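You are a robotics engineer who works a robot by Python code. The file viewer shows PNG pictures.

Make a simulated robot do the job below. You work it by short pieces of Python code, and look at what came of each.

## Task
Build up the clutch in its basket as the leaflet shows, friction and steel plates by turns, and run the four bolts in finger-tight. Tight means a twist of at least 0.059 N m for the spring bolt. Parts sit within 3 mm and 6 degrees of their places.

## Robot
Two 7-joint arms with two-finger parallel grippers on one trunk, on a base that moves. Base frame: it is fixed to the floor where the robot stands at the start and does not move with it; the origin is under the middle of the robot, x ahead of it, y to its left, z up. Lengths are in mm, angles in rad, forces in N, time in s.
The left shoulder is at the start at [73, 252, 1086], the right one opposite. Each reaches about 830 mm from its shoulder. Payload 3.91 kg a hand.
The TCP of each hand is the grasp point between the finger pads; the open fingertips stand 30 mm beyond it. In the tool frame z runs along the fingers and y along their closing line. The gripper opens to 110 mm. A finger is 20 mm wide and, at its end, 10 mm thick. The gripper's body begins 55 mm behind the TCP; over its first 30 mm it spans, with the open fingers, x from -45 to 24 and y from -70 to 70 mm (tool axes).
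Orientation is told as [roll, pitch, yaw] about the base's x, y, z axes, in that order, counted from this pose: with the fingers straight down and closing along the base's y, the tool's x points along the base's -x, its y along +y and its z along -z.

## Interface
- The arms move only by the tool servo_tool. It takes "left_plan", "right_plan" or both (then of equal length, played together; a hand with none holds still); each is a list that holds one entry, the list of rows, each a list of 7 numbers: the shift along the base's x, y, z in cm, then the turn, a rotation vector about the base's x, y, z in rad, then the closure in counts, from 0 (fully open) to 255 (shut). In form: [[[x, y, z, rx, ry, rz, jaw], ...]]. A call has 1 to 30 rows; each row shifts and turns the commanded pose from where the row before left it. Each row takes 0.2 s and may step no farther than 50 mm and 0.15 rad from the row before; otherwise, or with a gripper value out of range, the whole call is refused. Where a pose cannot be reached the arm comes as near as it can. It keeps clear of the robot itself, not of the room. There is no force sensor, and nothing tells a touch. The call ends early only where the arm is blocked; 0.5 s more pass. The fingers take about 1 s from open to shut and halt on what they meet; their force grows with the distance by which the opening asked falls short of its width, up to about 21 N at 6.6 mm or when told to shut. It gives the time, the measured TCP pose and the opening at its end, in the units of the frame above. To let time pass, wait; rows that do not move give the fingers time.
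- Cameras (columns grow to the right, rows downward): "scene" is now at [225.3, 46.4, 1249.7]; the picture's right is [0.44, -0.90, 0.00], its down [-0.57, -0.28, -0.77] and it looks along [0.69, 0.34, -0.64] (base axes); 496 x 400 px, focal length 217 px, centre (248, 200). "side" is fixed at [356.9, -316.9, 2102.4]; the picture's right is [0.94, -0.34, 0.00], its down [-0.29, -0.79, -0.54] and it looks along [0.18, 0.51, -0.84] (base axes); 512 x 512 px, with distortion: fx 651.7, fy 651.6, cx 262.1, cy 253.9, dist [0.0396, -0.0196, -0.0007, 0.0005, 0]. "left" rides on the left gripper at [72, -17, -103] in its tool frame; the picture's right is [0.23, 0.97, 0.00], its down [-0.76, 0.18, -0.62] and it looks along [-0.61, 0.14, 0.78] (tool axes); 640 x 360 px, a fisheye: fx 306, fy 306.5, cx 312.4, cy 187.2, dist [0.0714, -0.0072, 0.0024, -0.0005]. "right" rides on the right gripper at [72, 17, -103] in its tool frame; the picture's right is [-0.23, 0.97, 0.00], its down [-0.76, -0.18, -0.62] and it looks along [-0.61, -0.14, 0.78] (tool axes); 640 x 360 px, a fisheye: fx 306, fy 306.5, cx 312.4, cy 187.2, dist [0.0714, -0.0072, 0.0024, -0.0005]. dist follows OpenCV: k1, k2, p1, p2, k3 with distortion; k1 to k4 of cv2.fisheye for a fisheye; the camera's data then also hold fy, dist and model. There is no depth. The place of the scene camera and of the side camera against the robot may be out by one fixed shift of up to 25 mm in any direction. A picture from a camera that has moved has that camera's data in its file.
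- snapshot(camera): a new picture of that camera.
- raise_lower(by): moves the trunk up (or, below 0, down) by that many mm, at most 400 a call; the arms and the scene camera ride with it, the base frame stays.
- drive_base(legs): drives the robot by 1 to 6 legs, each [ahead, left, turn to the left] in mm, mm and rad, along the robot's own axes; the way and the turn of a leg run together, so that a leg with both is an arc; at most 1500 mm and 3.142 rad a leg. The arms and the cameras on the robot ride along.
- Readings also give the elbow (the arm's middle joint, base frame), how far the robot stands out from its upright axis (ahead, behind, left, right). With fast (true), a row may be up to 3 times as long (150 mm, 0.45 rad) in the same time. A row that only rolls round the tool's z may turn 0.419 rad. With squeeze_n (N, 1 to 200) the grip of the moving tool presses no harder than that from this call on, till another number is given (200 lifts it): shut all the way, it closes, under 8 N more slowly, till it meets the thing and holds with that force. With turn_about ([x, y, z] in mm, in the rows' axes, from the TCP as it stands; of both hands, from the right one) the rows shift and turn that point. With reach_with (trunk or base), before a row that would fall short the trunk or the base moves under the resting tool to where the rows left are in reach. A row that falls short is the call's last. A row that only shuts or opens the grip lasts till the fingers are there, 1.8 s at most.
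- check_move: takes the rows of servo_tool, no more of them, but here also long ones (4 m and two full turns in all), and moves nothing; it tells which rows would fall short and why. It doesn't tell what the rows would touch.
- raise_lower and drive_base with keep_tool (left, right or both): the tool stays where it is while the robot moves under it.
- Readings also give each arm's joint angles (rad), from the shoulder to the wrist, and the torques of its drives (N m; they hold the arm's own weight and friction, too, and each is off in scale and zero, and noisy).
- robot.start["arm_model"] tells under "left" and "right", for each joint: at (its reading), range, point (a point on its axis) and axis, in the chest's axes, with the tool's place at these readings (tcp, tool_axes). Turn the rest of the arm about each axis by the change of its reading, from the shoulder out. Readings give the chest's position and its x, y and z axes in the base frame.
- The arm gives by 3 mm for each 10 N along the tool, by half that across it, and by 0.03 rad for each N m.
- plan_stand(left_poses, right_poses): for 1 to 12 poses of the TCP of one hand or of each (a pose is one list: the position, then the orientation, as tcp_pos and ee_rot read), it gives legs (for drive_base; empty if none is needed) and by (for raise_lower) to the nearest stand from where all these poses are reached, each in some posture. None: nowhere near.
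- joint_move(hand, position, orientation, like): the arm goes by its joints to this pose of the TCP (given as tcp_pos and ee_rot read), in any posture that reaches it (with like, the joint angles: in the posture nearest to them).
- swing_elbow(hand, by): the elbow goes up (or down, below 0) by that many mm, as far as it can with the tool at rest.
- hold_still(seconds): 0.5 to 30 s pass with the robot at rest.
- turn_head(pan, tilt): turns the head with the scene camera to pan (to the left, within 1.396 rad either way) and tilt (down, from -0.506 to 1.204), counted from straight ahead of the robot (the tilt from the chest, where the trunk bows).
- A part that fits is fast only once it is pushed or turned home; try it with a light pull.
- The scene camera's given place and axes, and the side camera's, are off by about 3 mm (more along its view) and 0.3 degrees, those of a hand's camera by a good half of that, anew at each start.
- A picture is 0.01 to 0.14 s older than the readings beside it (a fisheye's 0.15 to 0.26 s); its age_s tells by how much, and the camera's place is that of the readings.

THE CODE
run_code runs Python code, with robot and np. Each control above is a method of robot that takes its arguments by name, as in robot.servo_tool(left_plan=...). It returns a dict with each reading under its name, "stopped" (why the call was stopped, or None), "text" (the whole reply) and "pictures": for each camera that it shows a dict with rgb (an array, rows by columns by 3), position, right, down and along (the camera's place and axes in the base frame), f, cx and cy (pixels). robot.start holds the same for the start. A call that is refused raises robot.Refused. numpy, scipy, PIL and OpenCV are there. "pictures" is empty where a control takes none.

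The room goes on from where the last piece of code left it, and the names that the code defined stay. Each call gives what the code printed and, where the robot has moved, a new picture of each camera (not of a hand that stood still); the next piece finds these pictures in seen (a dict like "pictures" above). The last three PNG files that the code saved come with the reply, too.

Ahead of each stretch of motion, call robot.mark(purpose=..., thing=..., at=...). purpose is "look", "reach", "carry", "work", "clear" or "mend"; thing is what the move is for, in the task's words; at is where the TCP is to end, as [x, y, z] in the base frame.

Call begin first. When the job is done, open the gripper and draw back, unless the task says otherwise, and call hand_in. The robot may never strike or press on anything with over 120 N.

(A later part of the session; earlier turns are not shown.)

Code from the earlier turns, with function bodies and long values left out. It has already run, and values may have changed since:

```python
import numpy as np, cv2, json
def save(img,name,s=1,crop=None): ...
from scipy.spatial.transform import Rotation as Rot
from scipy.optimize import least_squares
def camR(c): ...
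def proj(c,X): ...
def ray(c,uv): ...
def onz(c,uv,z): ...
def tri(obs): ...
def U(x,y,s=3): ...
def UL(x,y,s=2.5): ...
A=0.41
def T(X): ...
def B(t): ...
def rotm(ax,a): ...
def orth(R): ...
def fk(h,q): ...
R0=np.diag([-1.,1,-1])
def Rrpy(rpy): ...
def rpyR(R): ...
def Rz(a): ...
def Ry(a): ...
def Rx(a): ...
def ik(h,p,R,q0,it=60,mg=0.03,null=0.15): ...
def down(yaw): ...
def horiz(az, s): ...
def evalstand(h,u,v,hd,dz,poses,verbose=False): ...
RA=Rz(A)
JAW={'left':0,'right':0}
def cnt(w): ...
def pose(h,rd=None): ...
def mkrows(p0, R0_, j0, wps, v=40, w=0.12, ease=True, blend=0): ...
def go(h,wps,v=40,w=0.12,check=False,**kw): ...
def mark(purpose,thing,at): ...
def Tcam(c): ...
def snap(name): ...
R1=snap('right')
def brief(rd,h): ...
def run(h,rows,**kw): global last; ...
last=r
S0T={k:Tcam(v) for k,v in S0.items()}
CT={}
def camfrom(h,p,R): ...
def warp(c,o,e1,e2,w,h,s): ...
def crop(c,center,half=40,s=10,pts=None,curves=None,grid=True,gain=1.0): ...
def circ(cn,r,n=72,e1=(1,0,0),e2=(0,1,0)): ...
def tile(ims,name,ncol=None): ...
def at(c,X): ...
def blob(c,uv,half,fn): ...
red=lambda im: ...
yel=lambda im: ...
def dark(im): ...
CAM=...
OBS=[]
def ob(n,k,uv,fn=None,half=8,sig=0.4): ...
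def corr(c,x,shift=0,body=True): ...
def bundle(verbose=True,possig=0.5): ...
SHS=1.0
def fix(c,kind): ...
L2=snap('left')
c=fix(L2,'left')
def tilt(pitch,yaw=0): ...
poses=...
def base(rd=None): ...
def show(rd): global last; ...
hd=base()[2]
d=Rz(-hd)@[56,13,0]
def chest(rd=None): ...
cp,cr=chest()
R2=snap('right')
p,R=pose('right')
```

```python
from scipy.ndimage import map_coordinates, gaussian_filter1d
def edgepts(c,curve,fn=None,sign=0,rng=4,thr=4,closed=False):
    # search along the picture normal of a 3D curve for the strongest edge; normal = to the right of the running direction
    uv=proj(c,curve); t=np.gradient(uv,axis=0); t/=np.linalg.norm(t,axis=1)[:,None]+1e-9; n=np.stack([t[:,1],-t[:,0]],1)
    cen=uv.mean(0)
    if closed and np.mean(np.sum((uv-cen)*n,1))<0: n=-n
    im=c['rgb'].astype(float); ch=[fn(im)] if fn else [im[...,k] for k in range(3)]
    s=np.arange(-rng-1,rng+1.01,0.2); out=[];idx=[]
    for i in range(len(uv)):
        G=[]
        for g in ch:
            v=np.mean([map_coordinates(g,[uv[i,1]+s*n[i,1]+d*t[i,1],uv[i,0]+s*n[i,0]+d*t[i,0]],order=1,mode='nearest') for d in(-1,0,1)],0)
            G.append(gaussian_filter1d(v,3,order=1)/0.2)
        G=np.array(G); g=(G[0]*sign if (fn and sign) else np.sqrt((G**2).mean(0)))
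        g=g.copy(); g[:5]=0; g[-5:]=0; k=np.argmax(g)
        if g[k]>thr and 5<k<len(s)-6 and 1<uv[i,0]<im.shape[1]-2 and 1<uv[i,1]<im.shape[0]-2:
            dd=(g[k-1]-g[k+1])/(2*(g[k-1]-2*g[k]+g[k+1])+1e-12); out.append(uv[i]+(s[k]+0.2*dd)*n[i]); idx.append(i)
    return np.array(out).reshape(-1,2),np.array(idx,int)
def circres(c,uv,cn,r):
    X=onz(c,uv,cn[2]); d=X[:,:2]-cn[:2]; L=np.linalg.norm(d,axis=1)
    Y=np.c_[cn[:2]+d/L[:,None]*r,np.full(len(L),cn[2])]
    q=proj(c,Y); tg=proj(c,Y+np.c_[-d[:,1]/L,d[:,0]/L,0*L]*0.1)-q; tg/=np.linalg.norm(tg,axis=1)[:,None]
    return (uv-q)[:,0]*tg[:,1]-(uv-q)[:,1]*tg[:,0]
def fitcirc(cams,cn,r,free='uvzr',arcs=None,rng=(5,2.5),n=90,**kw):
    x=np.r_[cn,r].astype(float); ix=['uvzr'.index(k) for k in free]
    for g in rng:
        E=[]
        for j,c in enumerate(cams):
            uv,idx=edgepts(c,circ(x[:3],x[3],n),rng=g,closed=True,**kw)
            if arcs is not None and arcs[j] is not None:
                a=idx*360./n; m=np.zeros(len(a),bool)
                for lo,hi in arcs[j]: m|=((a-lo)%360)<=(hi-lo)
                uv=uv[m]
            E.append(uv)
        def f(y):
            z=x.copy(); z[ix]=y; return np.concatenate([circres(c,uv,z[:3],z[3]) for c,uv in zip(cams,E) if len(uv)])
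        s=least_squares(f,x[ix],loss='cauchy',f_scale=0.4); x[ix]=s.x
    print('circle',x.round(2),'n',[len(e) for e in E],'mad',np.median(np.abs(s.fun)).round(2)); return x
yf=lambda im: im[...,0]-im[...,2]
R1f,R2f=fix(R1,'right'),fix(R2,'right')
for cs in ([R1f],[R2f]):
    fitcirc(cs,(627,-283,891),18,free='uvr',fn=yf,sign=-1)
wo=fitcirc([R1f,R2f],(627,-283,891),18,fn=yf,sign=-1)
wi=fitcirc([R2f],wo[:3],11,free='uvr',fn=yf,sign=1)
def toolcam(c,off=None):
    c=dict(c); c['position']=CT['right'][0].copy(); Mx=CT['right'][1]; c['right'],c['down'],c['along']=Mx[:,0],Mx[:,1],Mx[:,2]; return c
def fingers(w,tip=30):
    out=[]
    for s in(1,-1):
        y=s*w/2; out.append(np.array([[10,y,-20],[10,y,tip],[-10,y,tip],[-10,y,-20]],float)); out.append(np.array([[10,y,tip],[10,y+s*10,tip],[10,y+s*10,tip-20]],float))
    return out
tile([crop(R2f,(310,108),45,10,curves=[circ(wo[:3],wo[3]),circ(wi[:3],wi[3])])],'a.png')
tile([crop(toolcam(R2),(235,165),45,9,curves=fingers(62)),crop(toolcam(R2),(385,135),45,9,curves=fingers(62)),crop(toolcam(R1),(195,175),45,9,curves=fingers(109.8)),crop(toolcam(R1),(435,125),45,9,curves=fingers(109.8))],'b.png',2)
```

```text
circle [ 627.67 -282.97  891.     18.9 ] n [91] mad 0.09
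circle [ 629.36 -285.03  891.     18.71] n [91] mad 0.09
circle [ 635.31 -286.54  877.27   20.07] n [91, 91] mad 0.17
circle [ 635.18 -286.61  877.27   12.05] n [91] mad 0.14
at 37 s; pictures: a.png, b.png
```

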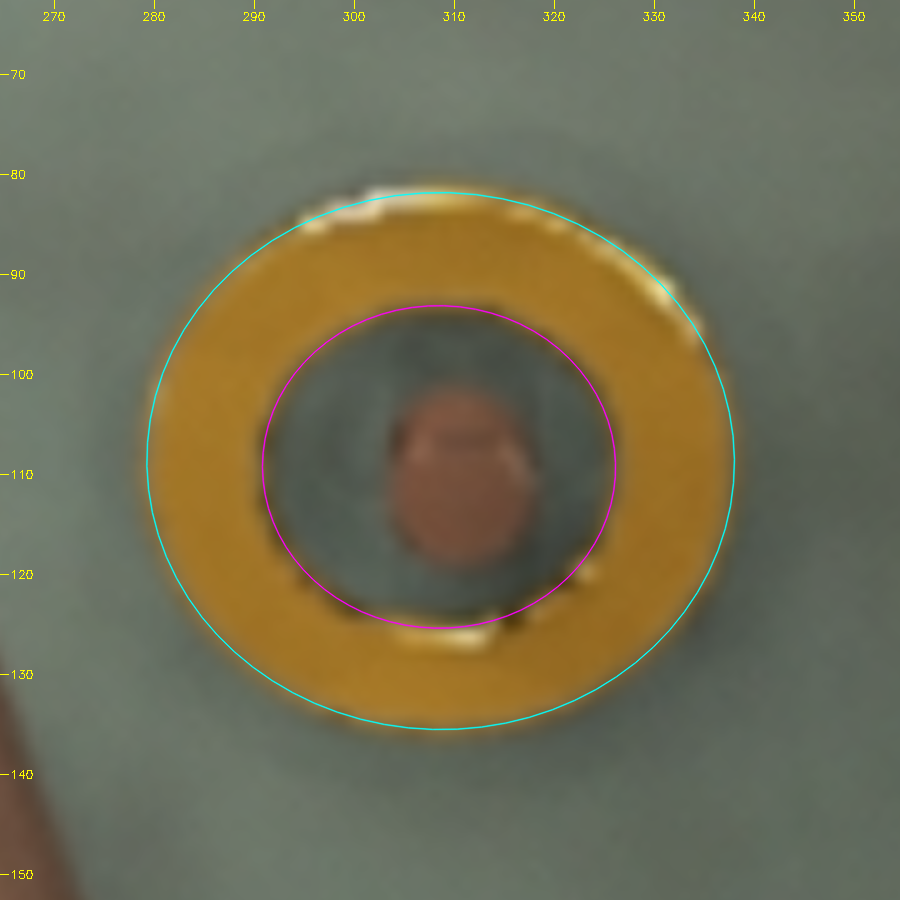

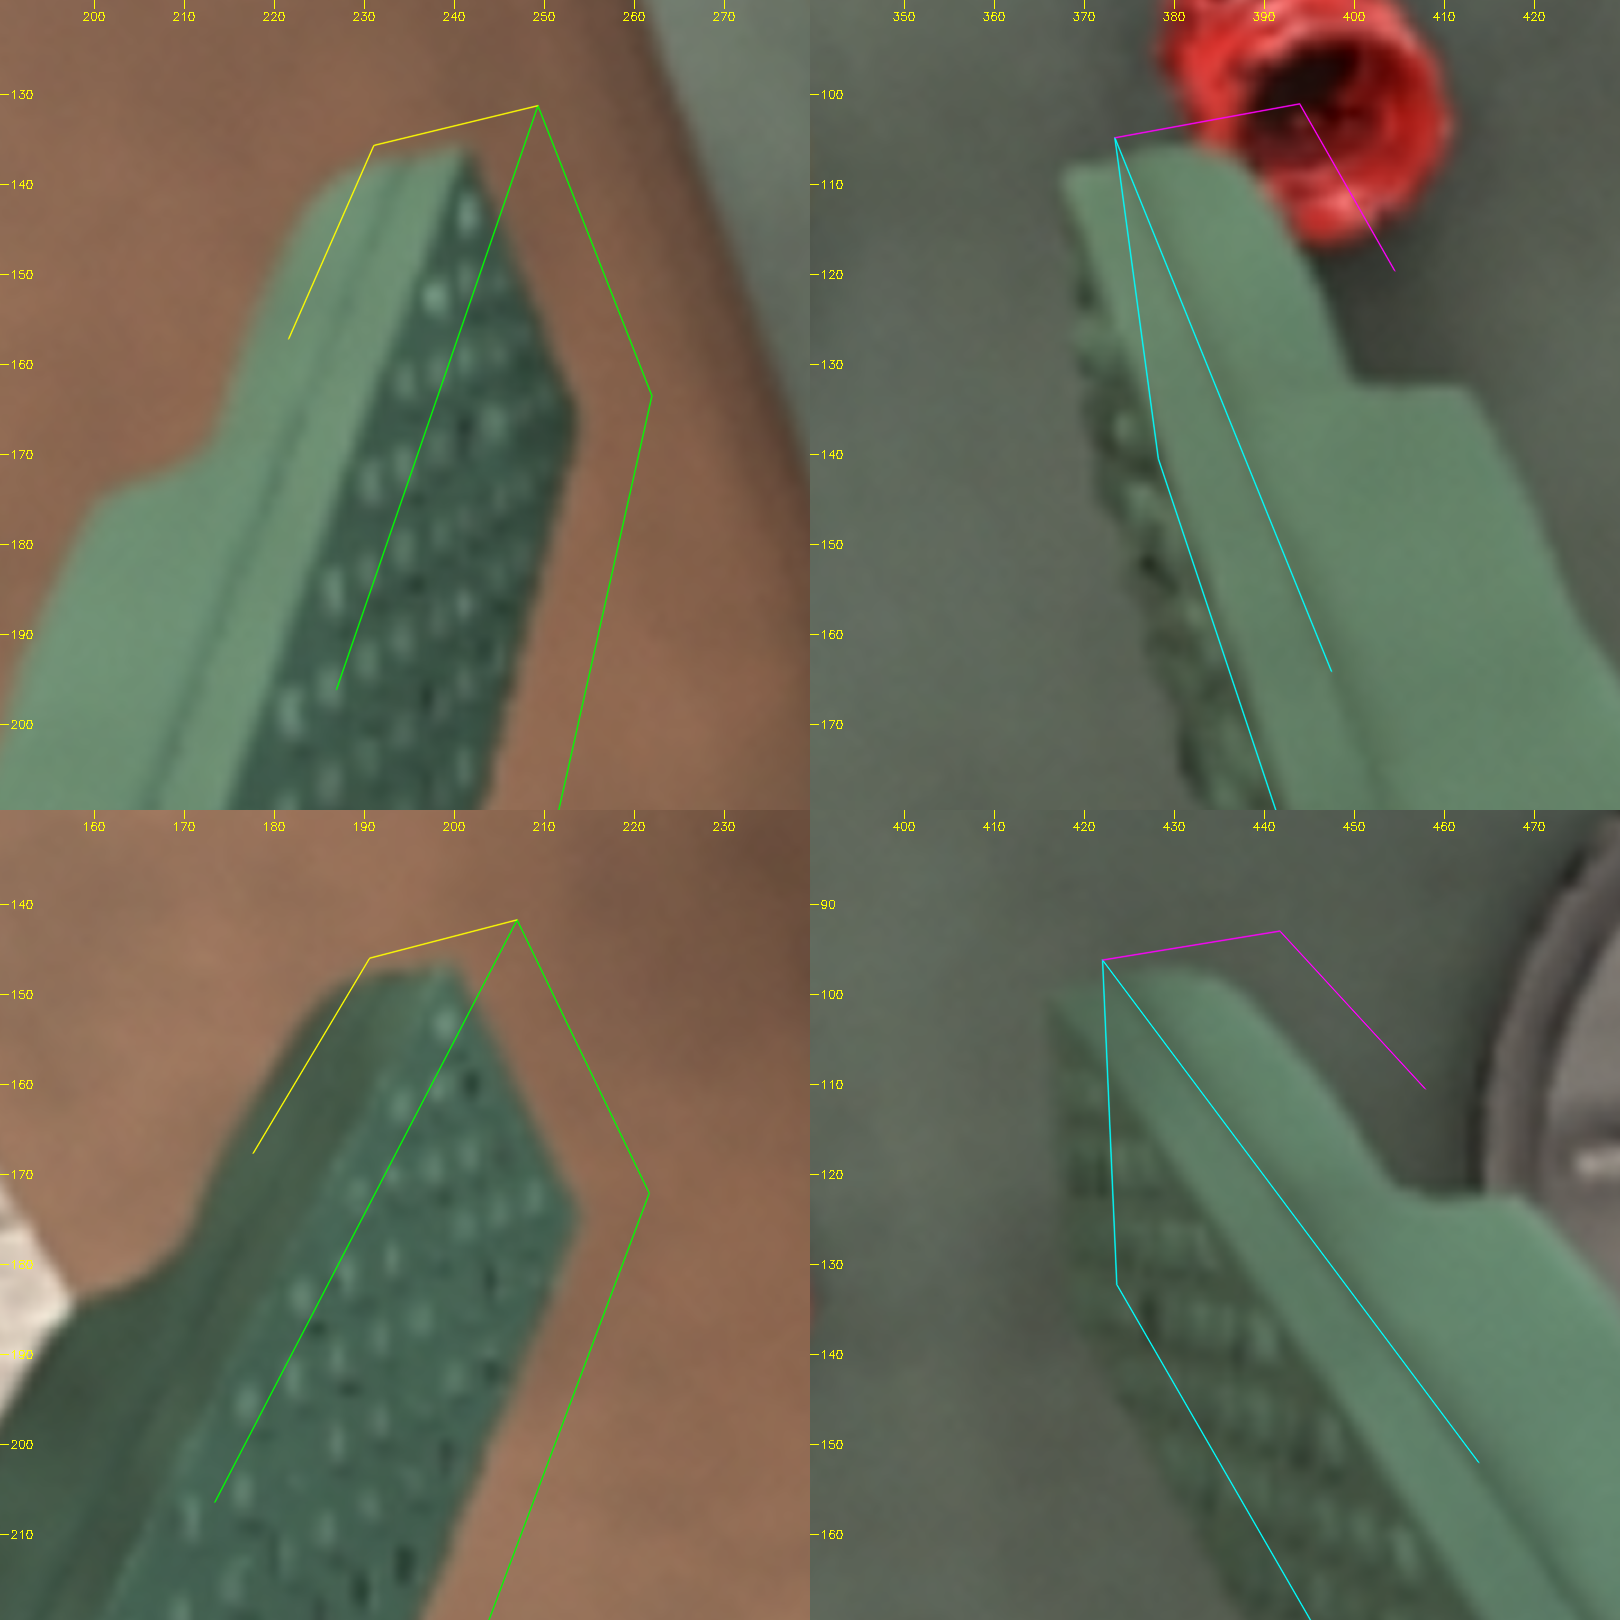

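```python
CAM['r2']=('right',R2)
ob('wash','r2',at(R2f,wo[:3]),sig=0.3)
ob('sprA','r2',(473,86),red,26,0.8)
tile([crop(R2,(615,90),40,10),crop(R2,(535,75),40,10)],'a.png')
FOBS=[(62.0,-1,1,(241.3,135.7)),(62.0,-1,-1,(253.8,165.5)),(62.0,1,1,(367.5,108.3)),(109.8,-1,1,(199.2,146.3)),(109.8,-1,-1,(214,174.5)),(109.8,1,1,(416,99.8)),(109.8,1,-1,(418.2,133))]
TC=toolcam(R2)
def bundle(verbose=True,possig=0.5):
    names=sorted({o[0] for o in OBS}); keys=sorted({o[1] for o in OBS}); kinds=['right','left','scene','side']
    X0=[]
    for n in names:
        oo=[(CAM[k][1],uv) for m,k,uv,s in OBS if m==n]; X0.append(tri(oo)[0])
    nP=len(names)*3
    def unpack(x):
        Pt=dict(zip(names,x[:nP].reshape(-1,3))); M=dict(zip(kinds,x[nP:nP+24].reshape(4,6)*[1,1,1,1e-3,1e-3,1e-3])); sh=x[nP+24:nP+30].reshape(2,3); D=dict(zip(keys,x[nP+30:-3].reshape(-1,6)*[1,1,1,1e-3,1e-3,1e-3]))
        return Pt,M,sh,D
    def res(x):
        Pt,M,sh,D=unpack(x); cs={}
        for k in keys:
            kind,c=CAM[k]; cs[k]=corr(c,M[kind]+D[k],{'scene':sh[0],'side':sh[1]}.get(kind,0))
        r=[(proj(cs[k],Pt[n])[0]-uv)/s for n,k,uv,s in OBS]
        tc=corr(TC,M['right']); f=x[-3:]
        r+=[(proj(tc,[sx*(10+f[0]),sy*(w/2+f[1]),30+f[2]])[0]-uv)/0.6 for w,sy,sx,uv in FOBS]
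        pr=[M[k]/([1.7,1.7,1.7,.003,.003,.003] if k in('left','right') else [2.5,2.5,3.5,.004,.004,.004]) for k in kinds]
        return np.concatenate(r+pr+[sh[0]/12,(sh[0]-sh[1])/SHS,f/[0.6,0.3,0.6]]+[D[k]/[possig,possig,possig,.001,.001,.001] for k in keys])
    s=least_squares(res,np.r_[np.ravel(X0),np.zeros(33+6*len(keys))],loss='soft_l1',f_scale=2)
    Pt,M,sh,D=unpack(s.x); cov=np.linalg.inv(s.jac.T@s.jac); sd=np.sqrt(np.diag(cov))
    if verbose:
        for i,n in enumerate(names): print(n,Pt[n],sd[3*i:3*i+3],[(k,np.round(s.fun[2*j:2*j+2]*sg,1).tolist()) for j,(m,k,uv,sg) in enumerate(OBS) if m==n and np.abs(s.fun[2*j:2*j+2]).max()>2])
        for i,k in enumerate(kinds): print(k,M[k][:3],M[k][3:]*1000,sd[nP+6*i:nP+6*i+6])
        print('shift',sh,'cost',s.cost,'finger',s.x[-3:],s.fun[2*len(OBS):2*len(OBS)+2*len(FOBS)]*0.6)
        print({k:(v[:3].round(1).tolist()) for k,v in D.items() if CAM[k][0]=='right'})
    return Pt,M,sh,D
Pt,M,sh,D=bundle()
print(corr(TC,M['right'])['position'])
```

```text
hBL [651.63  -6.15 895.15] [1.11 1.   1.67] []
hBR [651.48 -41.29 895.26] [1.32 1.08 1.89] []
hC [634.4  -23.77 895.2 ] [1.26 1.13 1.87] []
hFL [616.69  -5.72 895.  ] [1.19 1.19 1.86] []
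hFR [616.69 -41.15 894.95] [1.17 1.05 1.84] []
sprA [ 630.11 -176.21  897.45] [0.99 0.73 1.64] []
sprB [ 629.18 -227.79  898.62] [1.24 0.78 1.94] []
sprC [ 475.1  -206.07  898.11] [1.05 0.94 1.99] []
wash [ 629.99 -281.31  888.83] [1.03 0.65 1.92] []
right [ 3.69 -1.54  0.73] [ 0.5   0.45 -1.61] [0.4  0.53 0.91 2.42 2.29 1.76]
left [1.05 0.39 0.63] [ 0.08 -2.95  2.17] [1.57 1.31 1.58 2.49 2.6  2.45]
scene [-0.08  3.53 -2.35] [-0.93 -2.66  3.06] [2.31 2.54 2.02 3.6  3.39 2.44]
side [ 0.41  0.13 -0.77] [ 0.59 -0.54  1.19] [2.34 2.33 3.07 2.58 2.5  2.98]
shift [[ -4.7  -11.19  -6.67]
 [ -4.69 -11.27  -6.63]] cost 19.37136498134098 finger [-0.68  0.35 -0.23] [ 0.14 -0.02  0.05  0.12 -0.43  0.16  0.42 -0.16 -0.18 -0.22  0.3  -0.3  -0.03  0.38]
{'r0': [0.1, -0.1, -0.0], 'r1': [-0.6, 0.6, 0.2], 'r2': [0.3, -0.5, -0.3]}
[  72.07   19.84 -102.76]
at 37 s; pictures: a.png
```

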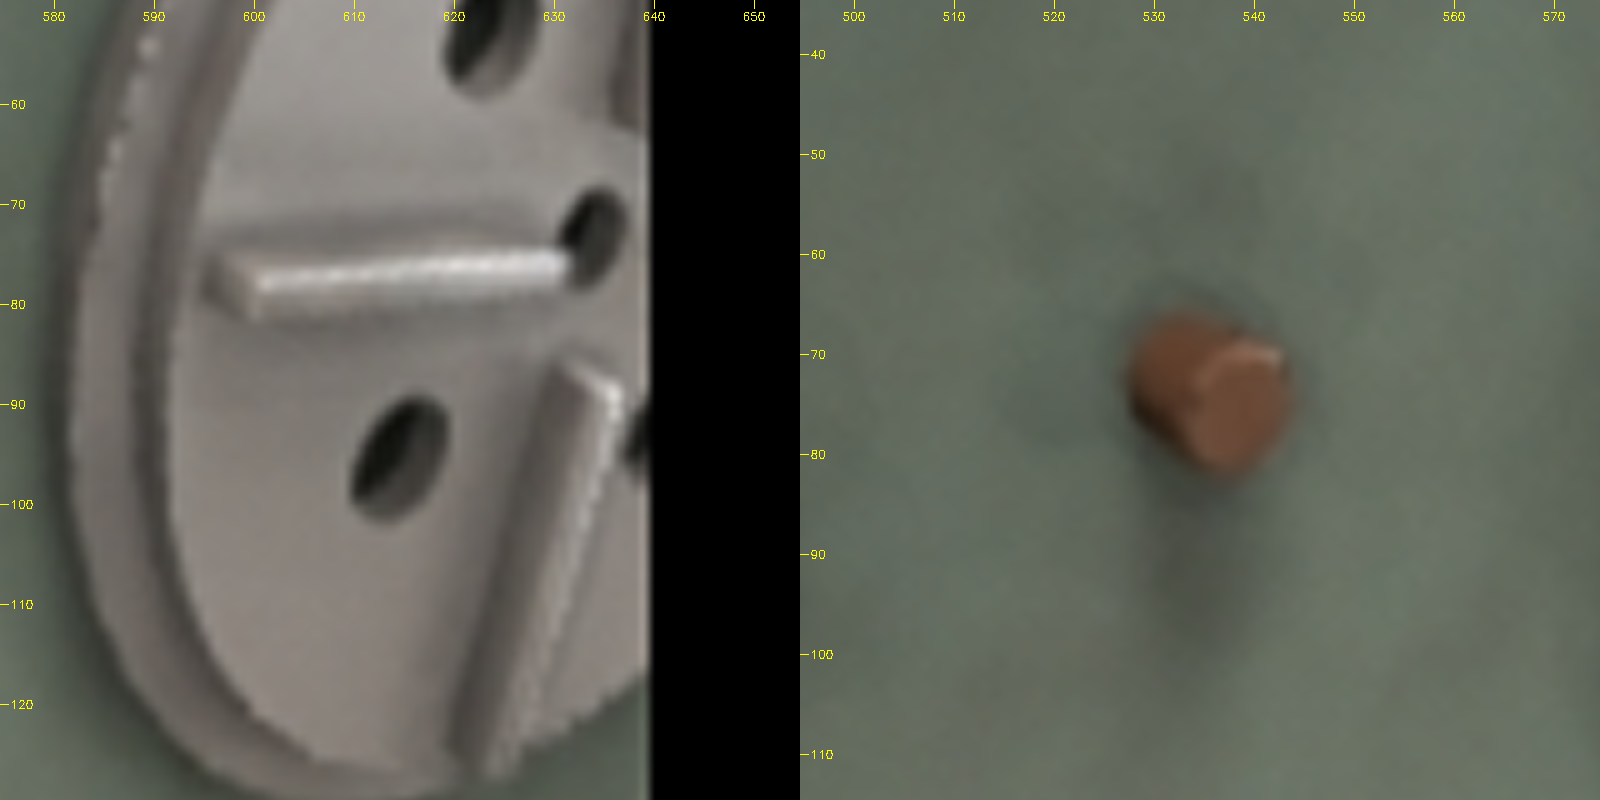

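```python
ob('hBR','r2',(614.6,95.5)); ob('hC','r2',(633.8,73.5))
Pt,M,sh,D=bundle()
OFF,RCT=CT['right']
def toolfromcam(c):
    R=camR(c).T@RCT.T; return c['position']-R@OFF,R
HIST=[]
def look(name=None,s=2.5):
    c=snap('right'); cf=fix(c,'right'); p,R=toolfromcam(c); cf['tp']=p; cf['tR']=R; cf['raw']=c; cf['open']=last['right_opening']
    pr,Rr=pose('right'); HIST.append(cf)
    print('look',len(HIST)-1,'tcp(cam)',p.round(2),np.round(rpyR(R),4).tolist(),'read-cam',(pr-p).round(2),np.round(Rot.from_matrix(Rr@R.T).as_rotvec(),4).tolist())
    if name: save(c['rgb'],name,s)
    return cf
c=look()
w=fitcirc([c],Pt['wash'],19,free='uvr',fn=yf,sign=-1)
def goc(wps,v=40,w=0.12,check=False,**kw):
    # plan from the pose that the hand camera's data give
    p,R=toolfromcam(snap('right')); rows,out=mkrows(p,R,JAW['right'],wps,v,w)
    if check:
        print(len(rows),robot.check_move(right_plan=[rows[:30]])['text']); return
    return run('right',rows,**kw)
mark('reach','brass washer',(w[0],w[1],917))
goc([((w[0],w[1],928),down(0),cnt(49))],v=20)
c3=look()
w3=fitcirc([c3],w[:3],19,free='uvr',fn=yf,sign=-1)
fitcirc([c,c3],w[:3],19,fn=yf,sign=-1)
tile([crop(c3,at(c3,w3[:3]),(90,60),8,curves=[circ(w3[:3],w3[3])])],'a.png')
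```

```text
hBL [652.34  -5.68 894.11] [1.07 0.98 1.57] []
hBR [653.29 -40.49 893.07] [1.01 1.03 1.51] []
hC [635.49 -23.08 893.58] [0.97 1.06 1.49] []
hFL [617.52  -5.04 893.67] [1.13 1.15 1.72] []
hFR [617.51 -40.61 893.64] [1.11 1.02 1.7 ] []
sprA [ 630.21 -176.01  897.12] [0.99 0.71 1.62] []
sprB [ 629.79 -227.88  897.63] [1.22 0.78 1.85] []
sprC [ 475.33 -206.03  897.26] [1.05 0.95 1.92] []
wash [ 630.28 -281.35  888.05] [1.   0.65 1.84] []
right [ 3.59 -1.49  0.76] [ 0.14 -0.15 -1.61] [0.4  0.52 0.91 2.37 2.26 1.74]
left [1.65 0.38 0.57] [ 0.03 -3.39  1.97] [1.66 1.31 1.58 2.48 2.68 2.43]
scene [-0.28  3.65 -1.94] [-0.31 -2.86  3.5 ] [2.31 2.57 2.   3.56 3.41 2.44]
side [ 0.52  0.15 -1.26] [ 0.33 -1.15  0.53] [2.34 2.33 3.09 2.57 2.5  2.91]
shift [[ -5.35 -10.88  -6.11]
 [ -5.34 -11.    -6.04]] cost 21.593018835487886 finger [-0.68  0.35 -0.22] [ 0.16 -0.03  0.05  0.12 -0.41  0.17  0.42 -0.17 -0.19 -0.22  0.31 -0.29 -0.03  0.38]
{'r0': [0.1, -0.2, -0.0], 'r1': [-0.7, 0.6, 0.5], 'r2': [0.3, -0.5, -0.6]}
look 0 tcp(cam) [ 624.49 -280.9   966.61] [0.0027, -0.0007, 0.0039] read-cam [-0.42  0.06  0.29] [-0.0017, -0.0013, -0.0029]
circle [ 630.95 -281.97  888.05   18.88] n [91] mad 0.1
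right t 37.8 T [ 630.7 -282.9  926.8] rpy [-0.004, -0.002, -0.002] open 48.7 q [ 1.97  1.68 -2.15  1.07  1.75 -1.21 -0.27] elb [ 359. -176. 1218.] stop None {}
look 1 tcp(cam) [ 630.61 -283.16  926.57] [-0.0033, -0.0016, -0.0015] read-cam [0.11 0.31 0.23] [-0.0007, -0.0004, -0.0005]
circle [ 629.28 -282.41  888.05   19.21] n [91] mad 0.14
circle [ 636.49 -283.53  875.11   20.27] n [91, 82] mad 0.3
at 38 s; pictures: scene, right, side, a.png
```

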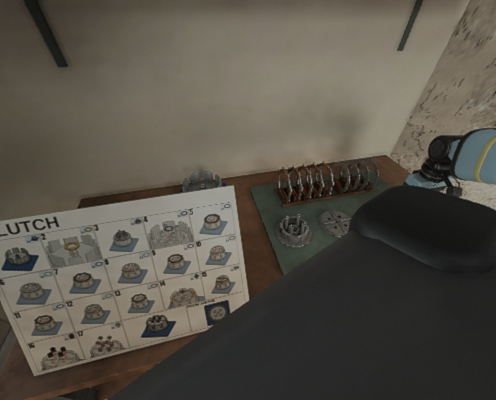

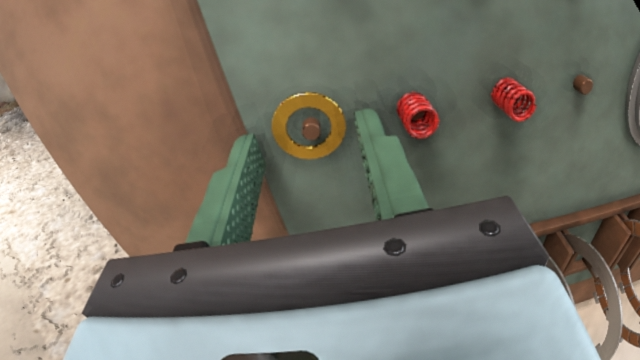

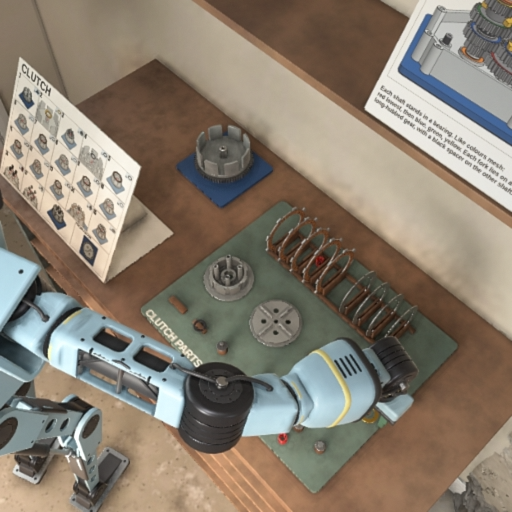

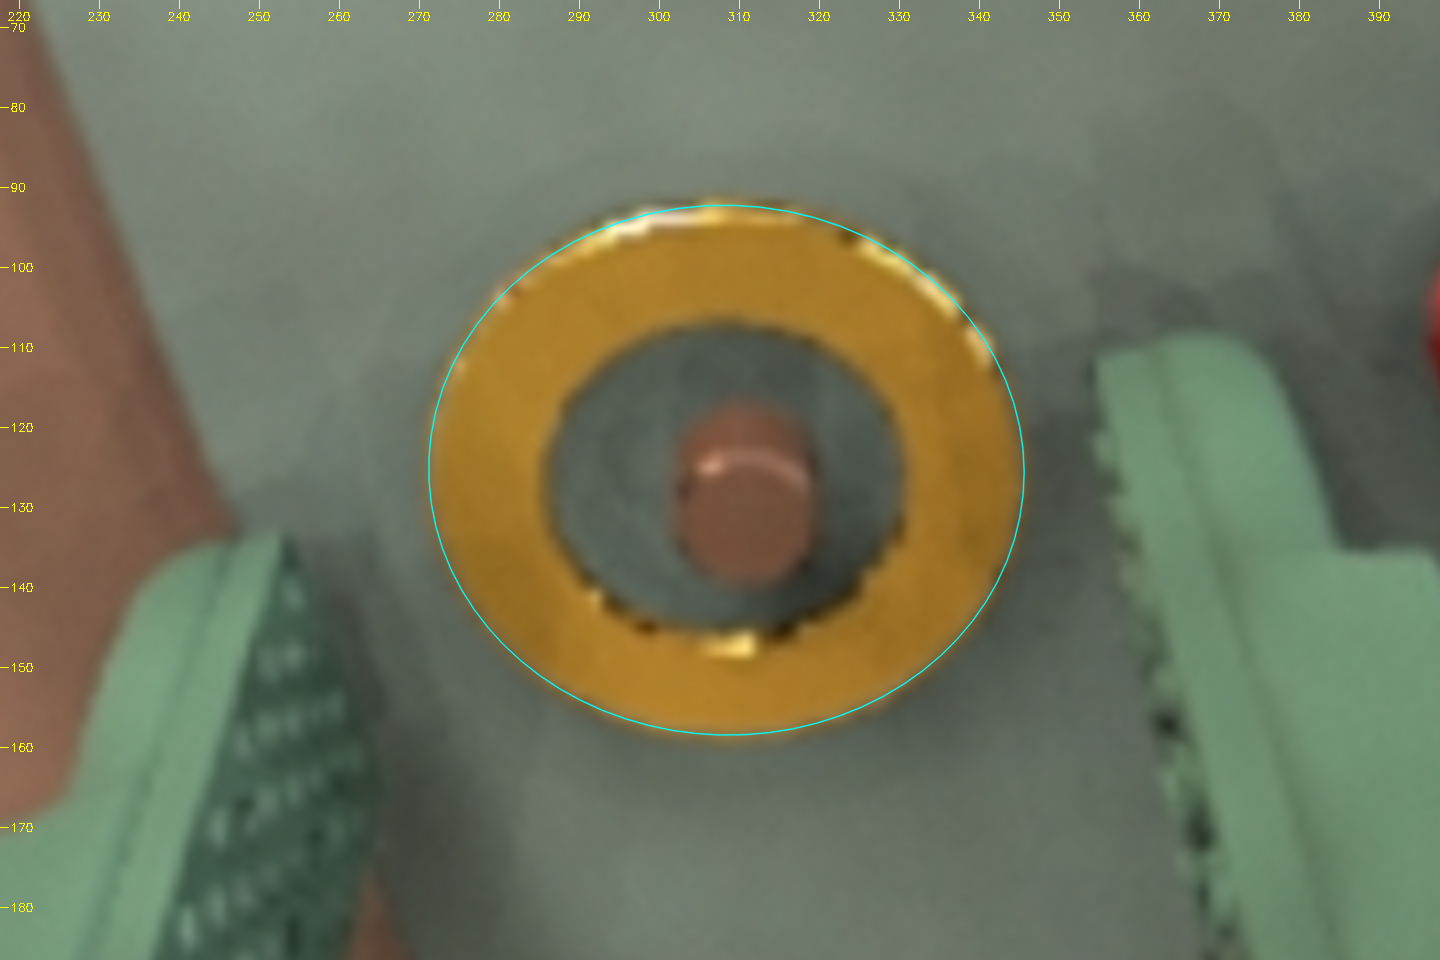

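```python
for i in range(2):
    c4=look(); fitcirc([c4],w[:3],19,free='uvr',fn=yf,sign=-1); print(c4['age_s'])
R1f=fix(R1,'right')
for cc in (R1f,c,c4):
    o=fitcirc([cc],w[:3],19,free='uvr',fn=yf,sign=-1); i_=fitcirc([cc],o[:3],11.4,free='uvr',fn=yf,sign=1); print((o[3]+i_[3])/2,cc['position'])
tile([crop(cc,at(cc,(630,-124,893)),25,14) for cc in (R1f,c,c4)],'a.png')
print({k:last[k] for k in ('right_joint angles','right_joint torques','chest position','chest axes')})
cp,cr=chest(); t,R,_,_=fk('right',last['right_joint angles']); print(cp+cr@t,rpyR(cr@R))
```

```text
look 2 tcp(cam) [ 630.61 -283.16  926.57] [-0.0033, -0.0016, -0.0015] read-cam [0.11 0.31 0.23] [-0.0007, -0.0004, -0.0005]
circle [ 629.28 -282.41  888.05   19.2 ] n [91] mad 0.12
0.157
look 3 tcp(cam) [ 630.61 -283.16  926.57] [-0.0033, -0.0016, -0.0015] read-cam [0.11 0.31 0.23] [-0.0007, -0.0004, -0.0005]
circle [ 629.28 -282.42  888.05   19.2 ] n [91] mad 0.14
0.157
circle [ 629.54 -280.2   888.05   19.02] n [91] mad 0.09
circle [ 629.65 -280.15  888.05   11.21] n [91] mad 0.06
15.114340644434828 [ 465.16 -208.92 1180.87]
circle [ 630.95 -281.97  888.05   18.88] n [91] mad 0.1
circle [ 630.83 -282.02  888.05   11.29] n [91] mad 0.15
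15.088214953263027 [ 552.31 -261.74 1069.38]
circle [ 629.28 -282.42  888.05   19.2 ] n [91] mad 0.14
circle [ 629.26 -282.42  888.05   11.54] n [91] mad 0.13
15.371159270344172 [ 558.44 -262.99 1029.16]
{'right_joint angles': [1.972, 1.677, -2.147, 1.07, 1.751, -1.21, -0.272], 'right_joint torques': [4.43, -5.48, 6.81, -1.37, 0.21, 0.07, 0.0], 'chest position': [-15.4, 396.0, 1241.9], 'chest axes': [[0.7008, 0.6771, -0.2244], [-0.6948, 0.7192, 0.0], [0.1613, 0.1559, 0.9745]]}
[ 630.88 -283.13  926.43] [-0.  0. -0.]
at 38 s; pictures: none, as the robot has not moved
```

```python
brown=lambda im: np.clip((im[...,0]-im[...,1])/(im[...,0]+10)-0.05,0,0.15)
CAM['r3']=('right',c4['raw'])
OBS=[o for o in OBS if not(o[1]=='r2' and o[0]=='wash')]
ob('wash','r2',at(c,(630.9,-282,888.05)),sig=0.2); ob('wash','r3',at(c4,(629.27,-282.42,888.05)),sig=0.2)
ob('sprA','r3',(514,99),red,30,0.6); ob('sprB','r3',(418,115),red,32,0.6)
ob('pin1','r2',(535,74),brown,13,0.3); ob('pin1','r3',(583,85),brown,14,0.3); ob('pin1','s0',(282.5,202.5),brown,4,0.5); ob('pin1','s1',(289.5,52.5),brown,5,0.5); ob('pin1','d0',(308.5,356.3),brown,5,0.5)
for ps in (0.5,1.5,4):
    print('---',ps); Pt2,M2,sh2,D2=bundle(False,ps)
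    for k in ('r0','r1','r2','r3'):
        cc=CAM[k][1]; print(k,camR(cc).T@D2[k][:3],D2[k][3:]*1000)
    print(Pt2['wash'],Pt2['pin1'],M2['right'])
```

```text
--- 0.5
r0 [-0.03  0.1  -0.04] [-0.16 -0.12  0.02]
r1 [ 0.37 -0.92  0.07] [ 0.68  1.19 -0.09]
r2 [-1.69  0.35  1.28] [-0.61 -0.52  0.45]
r3 [ 0.63  0.48 -0.47] [ 0.15 -0.   -0.34]
[ 629.29 -281.71  888.86] [ 628.57 -125.13  892.27] [ 3.88 -1.48  0.8   0.    0.   -0.  ]
--- 1.5
r0 [-0.2  -0.01 -0.08] [-0.03  0.03 -0.  ]
r1 [ 0.66 -1.62  0.02] [ 0.12  0.26 -0.12]
r2 [-1.9   0.6   1.35] [-0.08 -0.18  0.34]
r3 [ 0.73  0.77 -0.67] [-0.02  0.04 -0.31]
[ 629.14 -281.4   889.08] [ 628.47 -124.9   892.5 ] [ 3.53 -1.39  0.84 -0.   -0.   -0.  ]
--- 4
r0 [-0.24 -0.01 -0.03] [-0.    0.01 -0.01]
r1 [ 0.64 -1.63  0.26] [ 0.01  0.07 -0.14]
r2 [-2.04  0.83  1.68] [ 0.01 -0.08  0.34]
r3 [ 0.65  1.01 -0.42] [-0.04  0.04 -0.32]
[ 629.09 -281.18  889.25] [ 628.36 -124.66  892.82] [ 3.42 -1.39  0.89 -0.   -0.   -0.  ]
at 38 s; pictures: none, as the robot has not moved
```

```python
def step(d=(0,0,0),rv=(0,0,0),j=None,n=1):
    j=JAW['right'] if j is None else j
    return [[float(a) for a in np.r_[RA@np.array(d,float)/10/n,RA@np.array(rv,float)/n,j]] for i in range(n)]
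rows=step((-2.1,0.95,-7),(0.002,0.001,0.001))+step((0,0,-3))+step()
run('right',rows+step(j=255))
print(last['right_joint torques'])
c5=look()
w5=fitcirc([c5],(629,-282,889),19,free='uvz',fn=yf,sign=-1)
print(c5['tR'].T@(w5[:3]-c5['tp']))
tile([crop(c5,(310,135),(90,60),8,curves=[circ(w5[:3],w5[3])])],'a.png')
```

```text
right t 39.3 T [ 629.5 -281.9  920.5] rpy [0.001, 0.002, -0.002] open 36.4 q [ 1.96  1.67 -2.17  1.06  1.78 -1.18 -0.28] elb [ 366. -175. 1222.] stop None {}
[3.86, -3.22, 5.76, -0.74, -0.05, 0.03, 0.04]
look 4 tcp(cam) [ 629.56 -280.23  919.11] [-0.0001, -0.0028, -0.0001] read-cam [-0.05 -1.66  1.39] [0.0011, 0.0048, -0.0019]
circle [ 629.91 -280.41  889.12   19.  ] n [91] mad 0.2
[-0.26 -0.17 29.99]
at 39 s; pictures: scene, right, side, a.png
```

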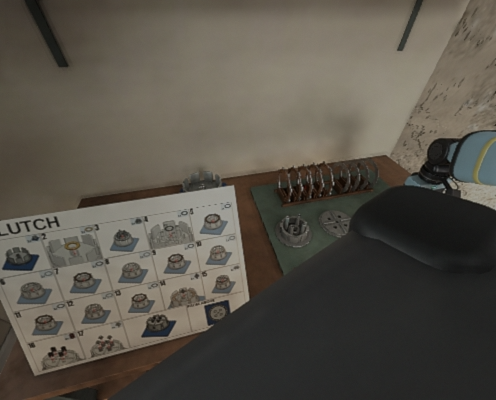

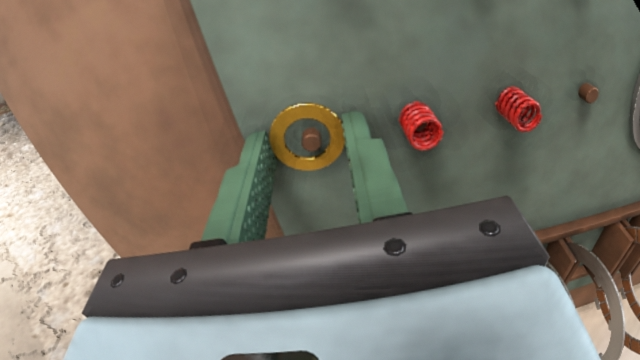

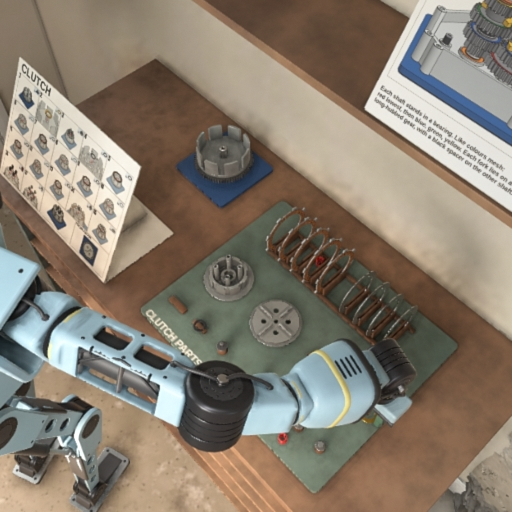

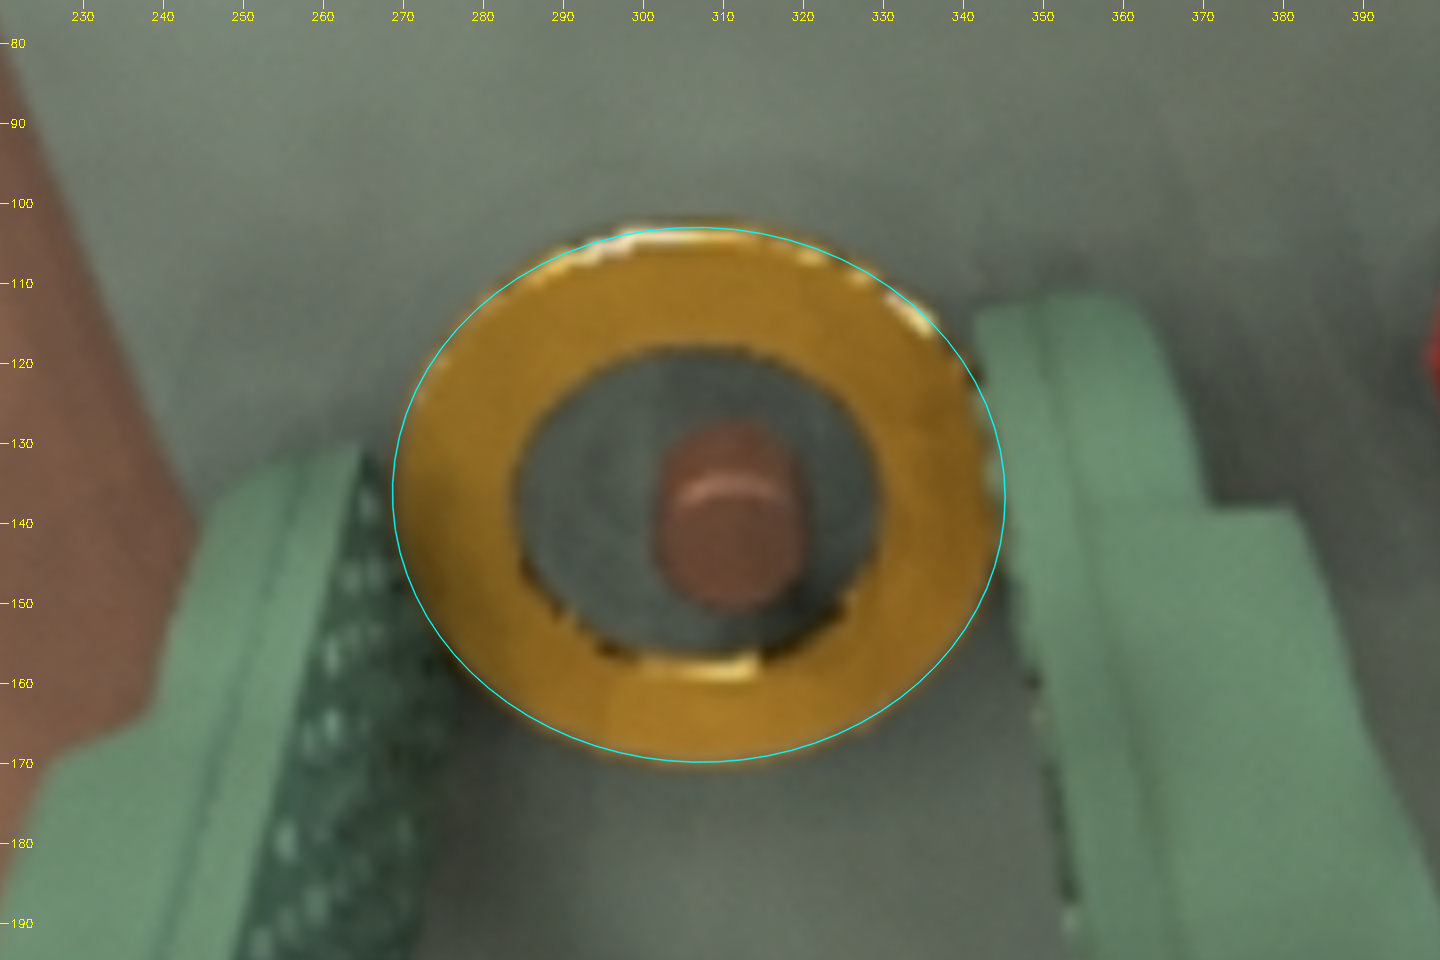

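```python
mark('carry','brass washer',(832,359,975))
p=c5['tp']
goc([(p+[0,0,22],down(0),None,15),((640,-230,1030),None),((680,20,1085),None)])
c6=look('a.png')
w6=fitcirc([toolcam(c6) and corr(toolcam(c6),M['right'])],(0,0,30),19,free='uvz',fn=yf,sign=-1)
hd=base()[2]; print(base())
```

```text
right t 42.3 T [ 682.2   20.2 1082.1] rpy [0.001, 0.005, -0.005] open 36.4 q [ 1.97  1.46 -1.68  1.77  1.61 -1.65  0.66] elb [ 424. -145. 1250.] stop None {}
look 5 tcp(cam) [ 682.68   20.04 1082.49] [0.0005, 0.0041, -0.0015] read-cam [-0.51  0.11 -0.39] [0.0005, 0.0009, -0.0035]
circle [ 0.27 -0.02 29.17 19.  ] n [89] mad 0.26
(np.float64(140.67872497608306), np.float64(374.3499650582374), 0.36200000000000004)
at 42 s; pictures: scene, right, side, a.png
```

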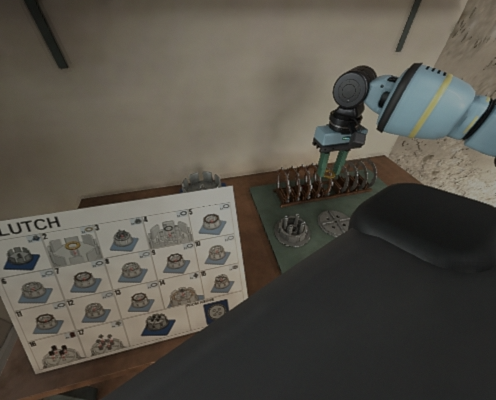

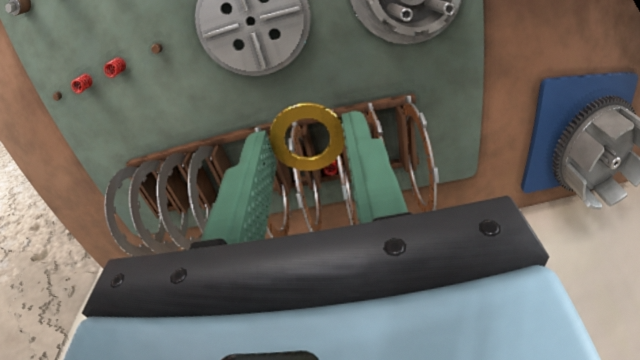

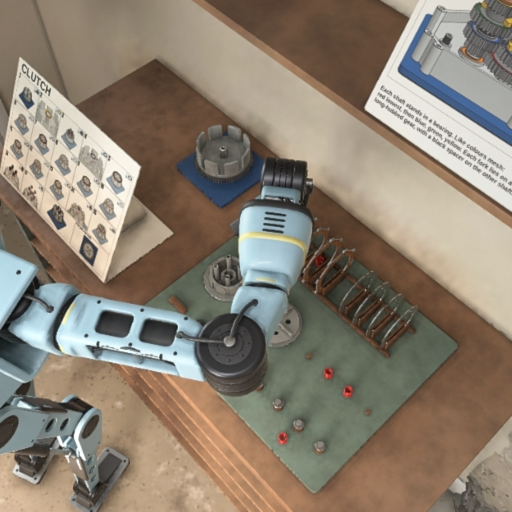

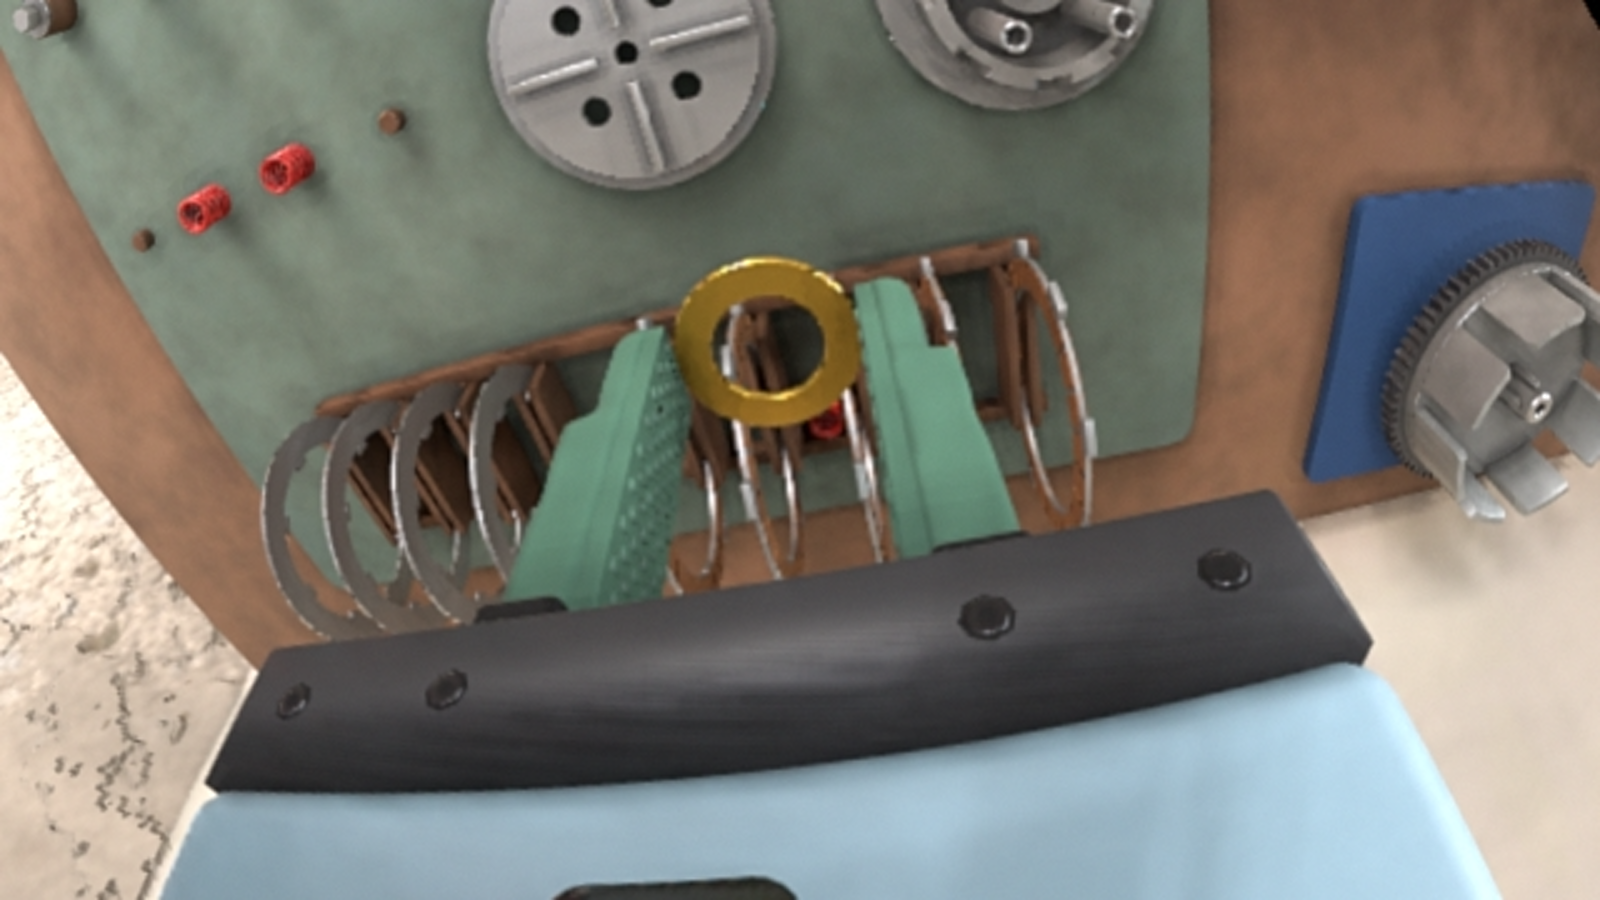

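```python
show(robot.drive_base(legs=[[0,0,0.17]]))
cp,cr=chest(); print('shoulder',cp+cr@[20,-252,0])
CAM['r5']=('right',c6['raw'])
print(tri([(c6,U(1540,403,2.5)),(fix(S0T['side'],'side'),U(669,445))]))
goc([((790,300,1060),down(0.3)),((815,350,1030),down(0.4))],check=True)
```

```text
base [138.97 366.91   0.52] chest [ 140.95  368.45 1244.7 ] [0.5773, 0.7887, -0.2115] [434.0, 280.0, 623.0, 640.0] [-494.0, 21.0]
right t 43.5 T [ 733.5  117.5 1083.9] rpy [-0.0, 0.003, 0.168] open 36.4 q [ 1.97  1.47 -1.68  1.77  1.61 -1.65  0.66] elb [ 505.  -89. 1248.] stop None {}
shoulder [ 284.99  160.76 1240.47]
(array([834.14, 362.05, 955.69]), [array([-0.4,  0.7]), array([-0.4,  0.1])])
8 every row is in reach
at 43 s; pictures: scene, right, left, side
```

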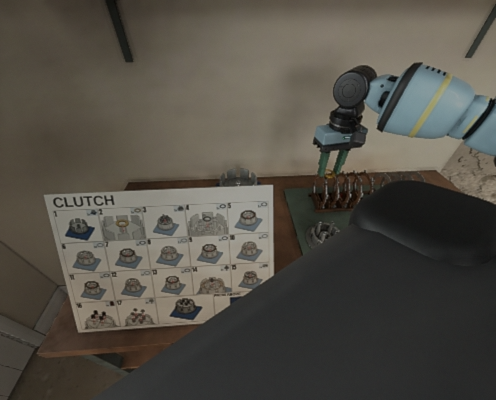

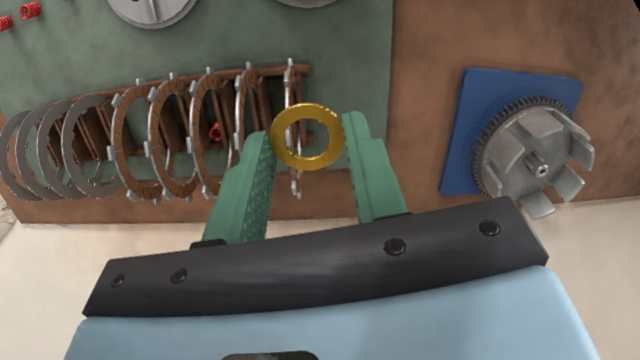

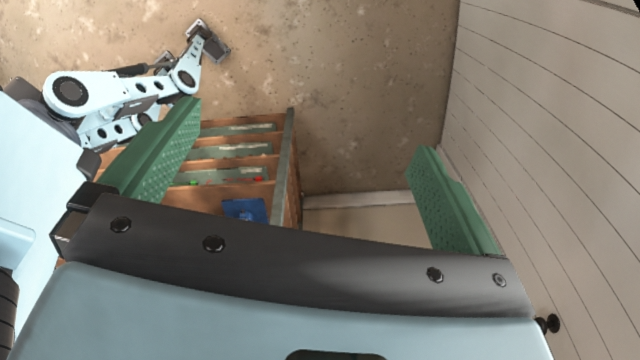

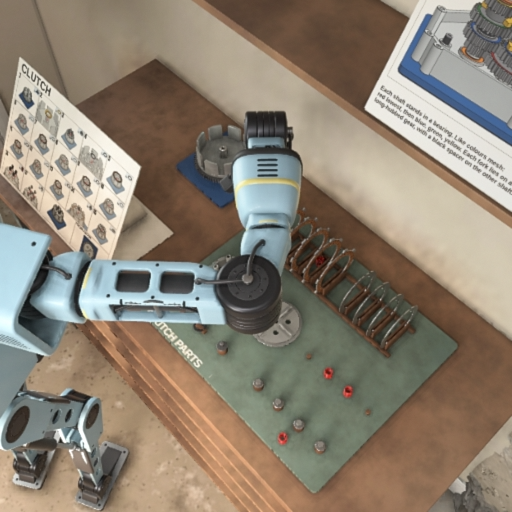

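```python
c7=look()
goc([((800,300,1060),down(0.25)),((834,362,1030),down(0.3))])
c8=look('a.png')
save(crop(c8,at(c8,(834,362,945)),(130,95),6),'b.png')
```

```text
look 6 tcp(cam) [ 733.4   118.44 1083.53] [0.002, 0.0033, 0.1694] read-cam [ 0.11 -0.99  0.37] [-0.0019, -0.0006, -0.0014]
right t 45.5 T [ 835.2  359.8 1028.4] rpy [-0.003, -0.002, 0.299] open 36.4 q [ 1.8   0.68 -1.7   1.04  1.64 -1.49  0.59] elb [ 618.  139. 1244.] stop None {}
look 7 tcp(cam) [ 835.81  359.56 1028.27] [-0.0039, -0.0028, 0.3026] read-cam [-0.57  0.23  0.13] [0.0006, 0.0011, -0.0036]
at 45 s; pictures: scene, right, side, a.png, b.png
```

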